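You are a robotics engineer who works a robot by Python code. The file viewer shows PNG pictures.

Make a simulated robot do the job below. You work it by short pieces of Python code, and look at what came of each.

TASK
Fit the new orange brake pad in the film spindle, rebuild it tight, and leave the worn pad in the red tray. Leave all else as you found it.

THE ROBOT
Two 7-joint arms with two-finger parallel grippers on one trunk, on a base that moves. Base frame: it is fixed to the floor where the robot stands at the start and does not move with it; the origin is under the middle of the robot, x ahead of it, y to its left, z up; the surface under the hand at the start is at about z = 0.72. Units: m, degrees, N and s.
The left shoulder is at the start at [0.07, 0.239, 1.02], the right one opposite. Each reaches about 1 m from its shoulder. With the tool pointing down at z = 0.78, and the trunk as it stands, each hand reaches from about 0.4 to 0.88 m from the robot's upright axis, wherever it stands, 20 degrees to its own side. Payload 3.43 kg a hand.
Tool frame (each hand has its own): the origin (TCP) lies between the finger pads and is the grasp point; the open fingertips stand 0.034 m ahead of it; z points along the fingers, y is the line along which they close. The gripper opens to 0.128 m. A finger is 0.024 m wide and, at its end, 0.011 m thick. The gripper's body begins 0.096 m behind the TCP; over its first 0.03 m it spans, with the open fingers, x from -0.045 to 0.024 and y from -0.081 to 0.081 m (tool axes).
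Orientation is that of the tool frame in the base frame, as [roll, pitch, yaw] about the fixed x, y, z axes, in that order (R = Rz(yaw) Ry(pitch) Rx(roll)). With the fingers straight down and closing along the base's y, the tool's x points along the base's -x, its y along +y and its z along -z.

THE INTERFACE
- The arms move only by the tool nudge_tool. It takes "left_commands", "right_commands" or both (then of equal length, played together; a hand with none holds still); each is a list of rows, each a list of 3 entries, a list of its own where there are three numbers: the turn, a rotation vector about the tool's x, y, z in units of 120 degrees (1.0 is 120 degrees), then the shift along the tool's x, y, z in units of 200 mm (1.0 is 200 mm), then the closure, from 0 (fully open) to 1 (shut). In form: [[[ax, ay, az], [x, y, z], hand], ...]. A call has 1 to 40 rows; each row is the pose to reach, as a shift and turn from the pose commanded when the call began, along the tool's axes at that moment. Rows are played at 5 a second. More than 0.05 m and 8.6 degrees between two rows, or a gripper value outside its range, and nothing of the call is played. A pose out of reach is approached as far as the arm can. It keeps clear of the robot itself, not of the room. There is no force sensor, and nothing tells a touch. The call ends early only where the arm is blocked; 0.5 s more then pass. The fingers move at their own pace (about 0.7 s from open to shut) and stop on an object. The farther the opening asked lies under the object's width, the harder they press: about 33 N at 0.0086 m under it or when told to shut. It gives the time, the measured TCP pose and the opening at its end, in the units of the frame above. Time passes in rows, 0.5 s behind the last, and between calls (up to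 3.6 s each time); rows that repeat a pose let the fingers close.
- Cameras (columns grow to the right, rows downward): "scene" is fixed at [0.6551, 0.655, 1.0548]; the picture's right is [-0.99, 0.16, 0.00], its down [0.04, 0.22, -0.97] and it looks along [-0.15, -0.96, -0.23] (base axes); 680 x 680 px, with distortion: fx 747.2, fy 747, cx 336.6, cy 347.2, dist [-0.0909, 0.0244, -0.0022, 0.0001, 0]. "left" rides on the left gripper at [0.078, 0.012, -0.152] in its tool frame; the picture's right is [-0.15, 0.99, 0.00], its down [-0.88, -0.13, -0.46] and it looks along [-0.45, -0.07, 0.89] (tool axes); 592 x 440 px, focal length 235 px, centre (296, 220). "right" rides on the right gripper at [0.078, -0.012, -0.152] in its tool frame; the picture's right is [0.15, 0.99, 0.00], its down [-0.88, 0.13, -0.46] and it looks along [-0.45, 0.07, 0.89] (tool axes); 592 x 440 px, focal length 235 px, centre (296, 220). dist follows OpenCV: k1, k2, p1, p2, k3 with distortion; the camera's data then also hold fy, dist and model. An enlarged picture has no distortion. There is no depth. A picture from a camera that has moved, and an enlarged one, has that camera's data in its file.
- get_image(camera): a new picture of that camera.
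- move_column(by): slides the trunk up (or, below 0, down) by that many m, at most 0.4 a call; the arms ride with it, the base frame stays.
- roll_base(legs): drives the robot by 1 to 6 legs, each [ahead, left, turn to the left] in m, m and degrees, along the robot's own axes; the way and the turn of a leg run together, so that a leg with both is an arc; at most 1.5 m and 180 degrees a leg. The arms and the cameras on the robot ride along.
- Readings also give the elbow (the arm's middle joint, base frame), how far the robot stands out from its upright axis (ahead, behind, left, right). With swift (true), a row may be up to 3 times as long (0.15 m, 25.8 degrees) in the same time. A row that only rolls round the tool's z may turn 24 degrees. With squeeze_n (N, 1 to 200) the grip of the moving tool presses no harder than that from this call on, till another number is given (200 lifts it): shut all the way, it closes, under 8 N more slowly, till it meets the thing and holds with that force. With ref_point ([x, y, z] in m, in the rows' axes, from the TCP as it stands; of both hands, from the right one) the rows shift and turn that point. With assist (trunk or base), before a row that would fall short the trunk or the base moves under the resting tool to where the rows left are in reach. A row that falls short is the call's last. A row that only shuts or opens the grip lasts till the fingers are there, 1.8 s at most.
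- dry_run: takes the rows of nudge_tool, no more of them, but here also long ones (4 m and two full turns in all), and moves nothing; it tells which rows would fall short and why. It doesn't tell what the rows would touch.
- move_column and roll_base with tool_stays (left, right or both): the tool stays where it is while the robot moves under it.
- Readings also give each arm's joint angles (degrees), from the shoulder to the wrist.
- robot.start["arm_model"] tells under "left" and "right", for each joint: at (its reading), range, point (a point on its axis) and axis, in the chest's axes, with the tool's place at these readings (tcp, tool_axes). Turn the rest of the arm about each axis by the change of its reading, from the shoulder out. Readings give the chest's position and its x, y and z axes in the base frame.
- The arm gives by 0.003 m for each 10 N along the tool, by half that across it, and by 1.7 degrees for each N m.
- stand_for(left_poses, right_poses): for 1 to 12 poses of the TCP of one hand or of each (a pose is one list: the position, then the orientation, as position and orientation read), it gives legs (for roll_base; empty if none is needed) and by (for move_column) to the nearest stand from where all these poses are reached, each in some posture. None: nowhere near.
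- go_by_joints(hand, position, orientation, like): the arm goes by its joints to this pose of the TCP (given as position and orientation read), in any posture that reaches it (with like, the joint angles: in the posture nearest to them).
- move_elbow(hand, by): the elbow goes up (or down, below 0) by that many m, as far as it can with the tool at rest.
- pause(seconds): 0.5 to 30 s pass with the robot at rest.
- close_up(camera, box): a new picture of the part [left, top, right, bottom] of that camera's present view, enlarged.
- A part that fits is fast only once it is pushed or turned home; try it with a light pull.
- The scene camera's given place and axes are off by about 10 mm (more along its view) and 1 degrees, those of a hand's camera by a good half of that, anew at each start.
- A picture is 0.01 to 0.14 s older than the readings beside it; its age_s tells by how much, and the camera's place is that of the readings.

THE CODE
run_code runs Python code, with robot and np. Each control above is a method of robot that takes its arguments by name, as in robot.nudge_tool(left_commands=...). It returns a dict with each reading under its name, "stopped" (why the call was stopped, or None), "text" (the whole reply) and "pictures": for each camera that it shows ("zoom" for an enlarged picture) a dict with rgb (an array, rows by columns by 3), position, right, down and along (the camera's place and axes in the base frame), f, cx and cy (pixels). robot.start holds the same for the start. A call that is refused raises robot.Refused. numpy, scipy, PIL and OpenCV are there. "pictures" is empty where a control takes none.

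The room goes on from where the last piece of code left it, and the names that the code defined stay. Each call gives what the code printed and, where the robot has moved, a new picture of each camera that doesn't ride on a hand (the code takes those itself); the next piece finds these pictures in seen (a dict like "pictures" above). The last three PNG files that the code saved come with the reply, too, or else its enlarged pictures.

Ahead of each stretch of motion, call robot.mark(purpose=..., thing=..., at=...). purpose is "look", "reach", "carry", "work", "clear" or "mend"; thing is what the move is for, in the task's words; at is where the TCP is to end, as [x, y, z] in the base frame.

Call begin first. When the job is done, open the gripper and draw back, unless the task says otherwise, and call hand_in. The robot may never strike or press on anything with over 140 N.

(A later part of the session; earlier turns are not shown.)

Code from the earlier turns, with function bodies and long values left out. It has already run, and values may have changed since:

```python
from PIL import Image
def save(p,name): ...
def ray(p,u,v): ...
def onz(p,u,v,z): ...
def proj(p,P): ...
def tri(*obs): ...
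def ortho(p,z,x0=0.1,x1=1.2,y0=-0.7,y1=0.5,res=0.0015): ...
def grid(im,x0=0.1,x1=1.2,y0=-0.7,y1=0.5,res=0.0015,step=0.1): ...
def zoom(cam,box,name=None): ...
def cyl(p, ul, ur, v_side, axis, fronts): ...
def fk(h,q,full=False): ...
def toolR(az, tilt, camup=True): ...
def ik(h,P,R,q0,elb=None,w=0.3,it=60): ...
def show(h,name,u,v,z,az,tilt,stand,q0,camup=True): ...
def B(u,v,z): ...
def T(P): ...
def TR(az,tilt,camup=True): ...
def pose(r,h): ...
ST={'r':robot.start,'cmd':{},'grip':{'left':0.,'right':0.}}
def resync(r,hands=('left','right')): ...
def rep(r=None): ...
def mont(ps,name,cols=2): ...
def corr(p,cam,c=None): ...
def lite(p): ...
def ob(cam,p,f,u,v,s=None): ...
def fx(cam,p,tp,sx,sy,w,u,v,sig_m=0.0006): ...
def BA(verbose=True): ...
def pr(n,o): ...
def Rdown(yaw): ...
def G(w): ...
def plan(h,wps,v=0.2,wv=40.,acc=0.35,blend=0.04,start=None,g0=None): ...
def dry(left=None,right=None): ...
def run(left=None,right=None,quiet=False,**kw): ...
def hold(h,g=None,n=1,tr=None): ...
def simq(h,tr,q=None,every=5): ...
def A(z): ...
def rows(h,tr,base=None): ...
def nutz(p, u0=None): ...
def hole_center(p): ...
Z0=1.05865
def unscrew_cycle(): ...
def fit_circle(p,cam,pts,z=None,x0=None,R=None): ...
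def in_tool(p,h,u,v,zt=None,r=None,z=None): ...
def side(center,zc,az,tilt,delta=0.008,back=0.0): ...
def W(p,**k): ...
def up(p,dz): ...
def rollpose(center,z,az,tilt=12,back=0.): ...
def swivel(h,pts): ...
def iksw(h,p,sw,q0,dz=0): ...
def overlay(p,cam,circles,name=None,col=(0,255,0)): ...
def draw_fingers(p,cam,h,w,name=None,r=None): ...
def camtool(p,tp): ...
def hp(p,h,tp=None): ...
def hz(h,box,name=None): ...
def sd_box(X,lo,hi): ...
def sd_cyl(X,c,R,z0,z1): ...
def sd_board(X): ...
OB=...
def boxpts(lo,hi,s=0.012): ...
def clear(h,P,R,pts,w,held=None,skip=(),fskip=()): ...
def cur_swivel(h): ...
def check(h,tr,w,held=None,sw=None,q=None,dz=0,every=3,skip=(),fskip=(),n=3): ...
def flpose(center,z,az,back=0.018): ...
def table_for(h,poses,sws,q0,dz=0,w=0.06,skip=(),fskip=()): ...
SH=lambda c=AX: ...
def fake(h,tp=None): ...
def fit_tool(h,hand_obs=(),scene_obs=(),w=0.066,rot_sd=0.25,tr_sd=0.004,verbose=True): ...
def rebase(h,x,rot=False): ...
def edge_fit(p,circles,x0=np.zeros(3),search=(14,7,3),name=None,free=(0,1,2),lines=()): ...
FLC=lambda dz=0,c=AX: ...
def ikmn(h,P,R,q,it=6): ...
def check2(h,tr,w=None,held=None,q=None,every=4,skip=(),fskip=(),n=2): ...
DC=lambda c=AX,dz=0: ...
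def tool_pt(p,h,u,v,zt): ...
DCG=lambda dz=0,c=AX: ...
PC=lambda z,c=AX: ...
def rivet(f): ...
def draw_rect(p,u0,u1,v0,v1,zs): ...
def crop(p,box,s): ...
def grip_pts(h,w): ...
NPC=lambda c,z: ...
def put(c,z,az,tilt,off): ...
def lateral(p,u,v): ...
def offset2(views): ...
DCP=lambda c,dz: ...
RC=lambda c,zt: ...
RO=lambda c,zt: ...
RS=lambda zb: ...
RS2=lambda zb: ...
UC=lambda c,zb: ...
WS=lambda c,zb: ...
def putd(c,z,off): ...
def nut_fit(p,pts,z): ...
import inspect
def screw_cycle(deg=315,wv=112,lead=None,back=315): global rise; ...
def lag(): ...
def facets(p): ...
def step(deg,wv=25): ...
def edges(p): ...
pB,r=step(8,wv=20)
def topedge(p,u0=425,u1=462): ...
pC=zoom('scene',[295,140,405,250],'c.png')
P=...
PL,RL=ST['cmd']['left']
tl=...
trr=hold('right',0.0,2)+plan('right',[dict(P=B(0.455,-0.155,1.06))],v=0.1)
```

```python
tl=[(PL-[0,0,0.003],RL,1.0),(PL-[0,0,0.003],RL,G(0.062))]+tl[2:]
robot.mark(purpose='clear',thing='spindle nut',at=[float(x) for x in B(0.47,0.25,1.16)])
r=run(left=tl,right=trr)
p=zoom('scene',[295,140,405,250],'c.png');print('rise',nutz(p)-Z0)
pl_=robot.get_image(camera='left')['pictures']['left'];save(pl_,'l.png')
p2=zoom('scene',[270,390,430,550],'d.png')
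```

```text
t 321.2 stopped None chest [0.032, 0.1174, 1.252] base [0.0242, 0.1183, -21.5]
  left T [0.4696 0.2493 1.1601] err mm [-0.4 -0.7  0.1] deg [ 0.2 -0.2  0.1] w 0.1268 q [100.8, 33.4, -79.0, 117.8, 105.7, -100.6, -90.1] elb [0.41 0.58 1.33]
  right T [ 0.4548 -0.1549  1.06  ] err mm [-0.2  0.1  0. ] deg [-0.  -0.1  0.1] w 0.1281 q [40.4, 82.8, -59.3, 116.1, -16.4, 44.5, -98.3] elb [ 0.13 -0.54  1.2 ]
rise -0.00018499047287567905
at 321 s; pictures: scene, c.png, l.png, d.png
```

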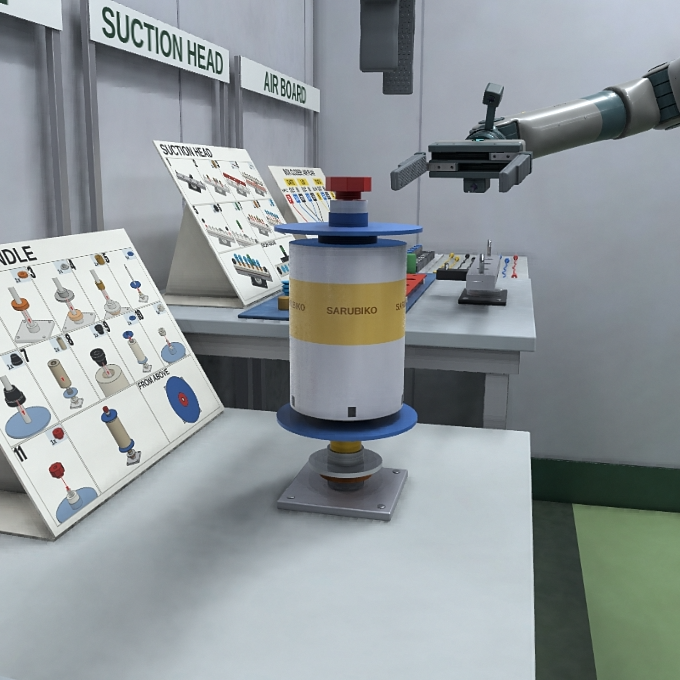

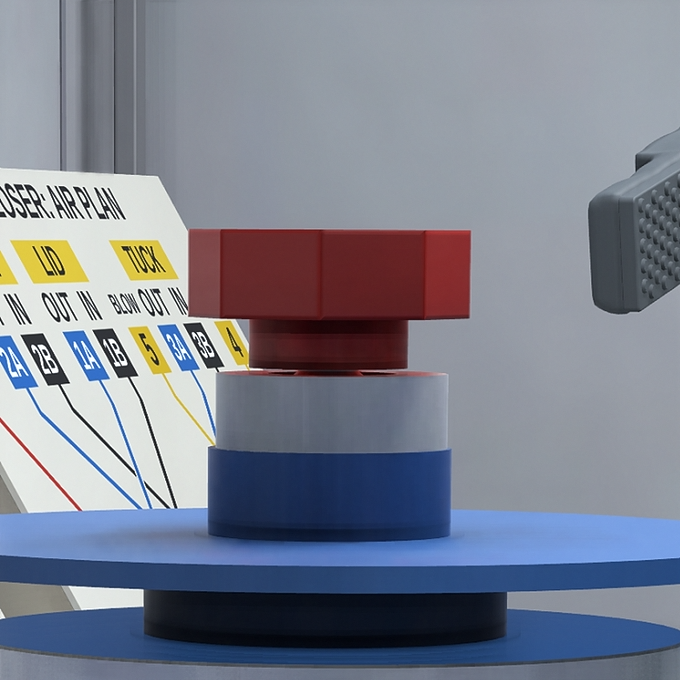

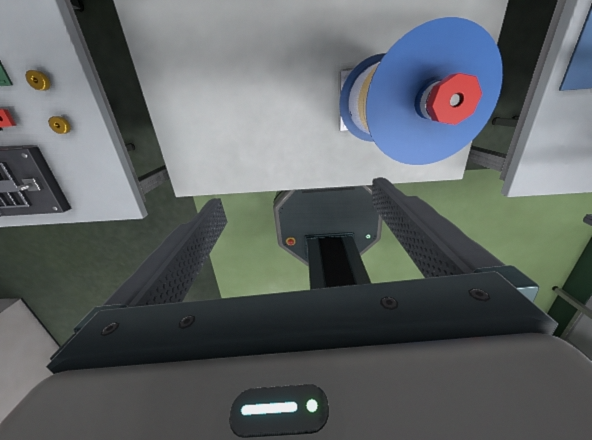

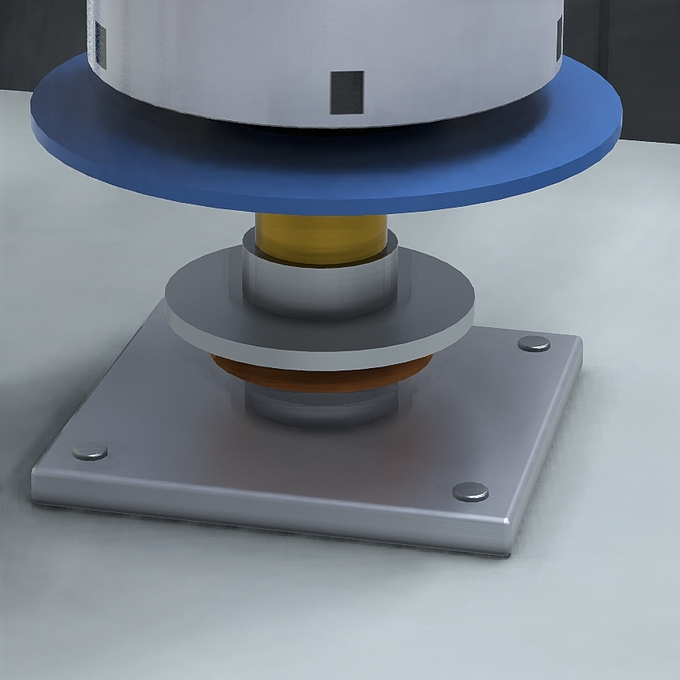

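```python
pr_=robot.get_image(camera='right')['pictures']['right'];save(pr_,'r.png')
s0=robot.start['pictures']['scene'];s1=robot.get_image(camera='scene')['pictures']['scene']
Image.fromarray(np.hstack([np.asarray(s0['rgb']),np.asarray(s1['rgb'])]).astype(np.uint8)).save('cmp.png')
```

```text
at 321 s; pictures: r.png, cmp.png
```

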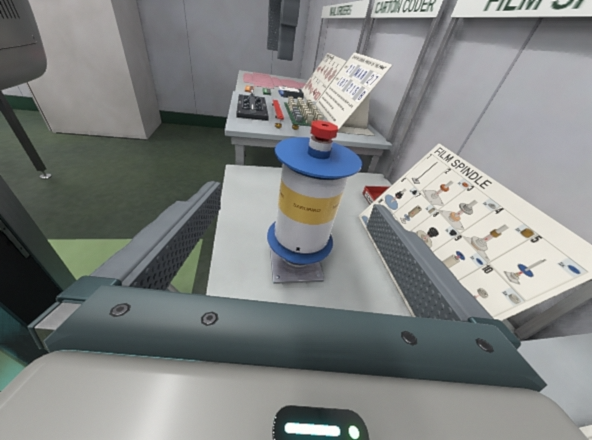

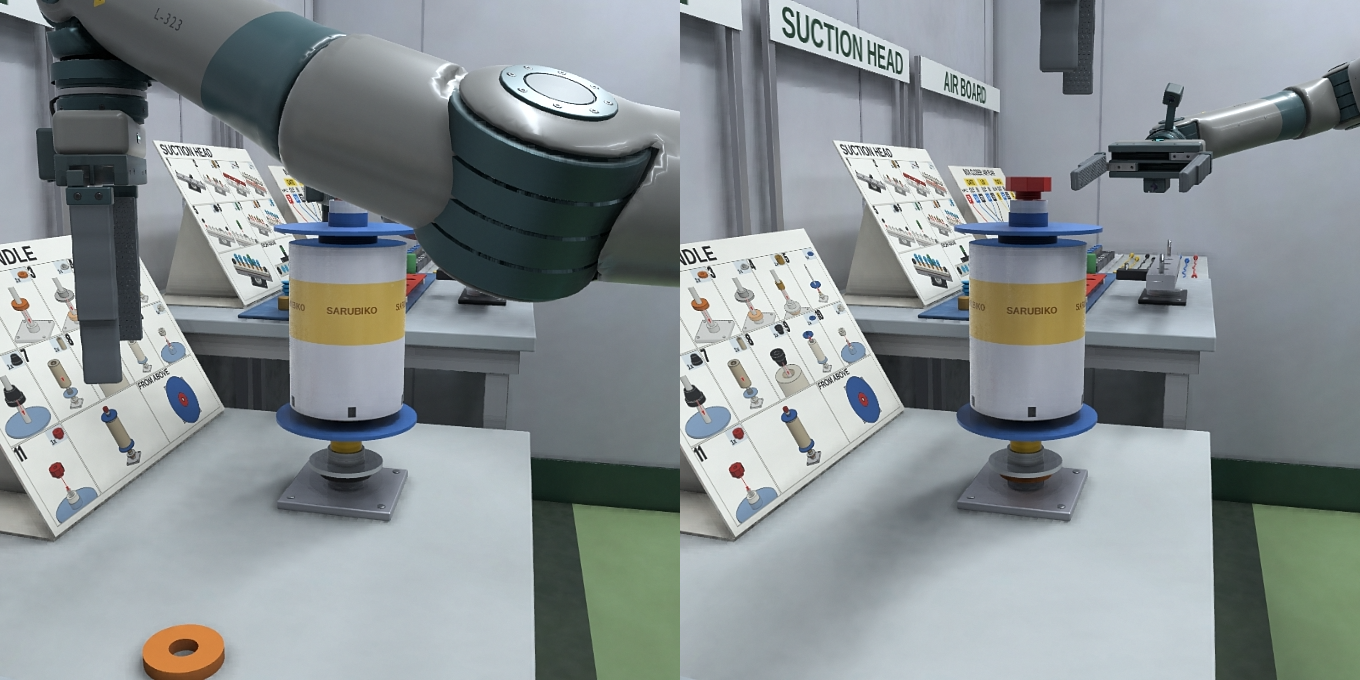

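```python
zoom('right',[340,165,420,225],'t.png');zoom('scene',[400,220,540,330],'b.png')
```

```text
at 321 s; pictures: t.png, b.png
```

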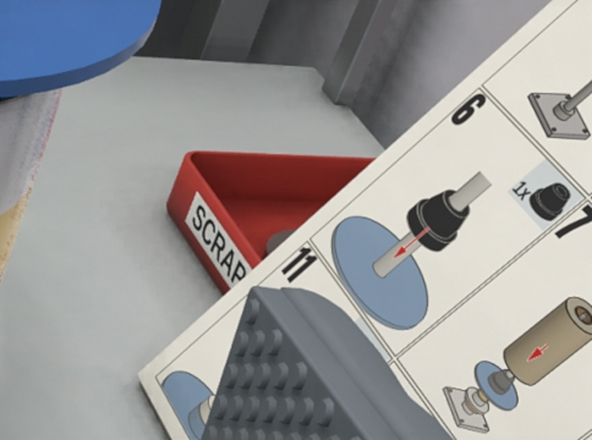

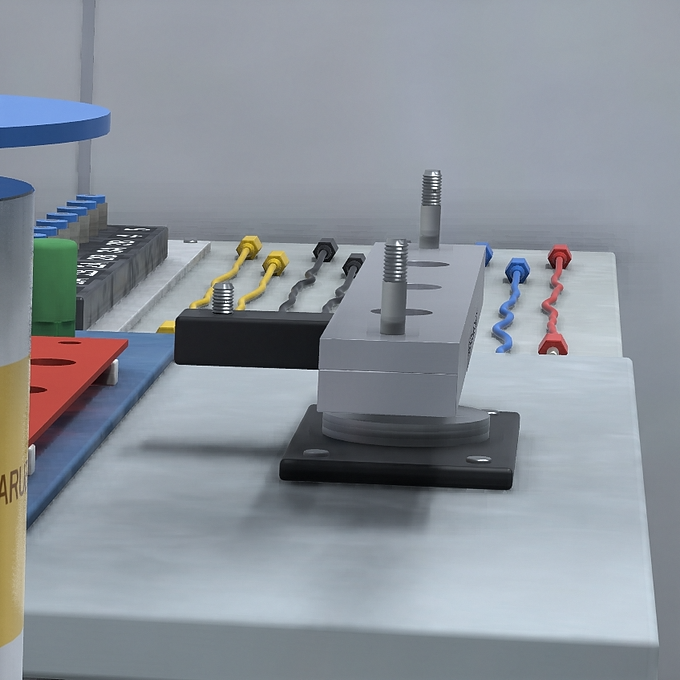

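Request:
hand_in()

```text
Handed in.
```

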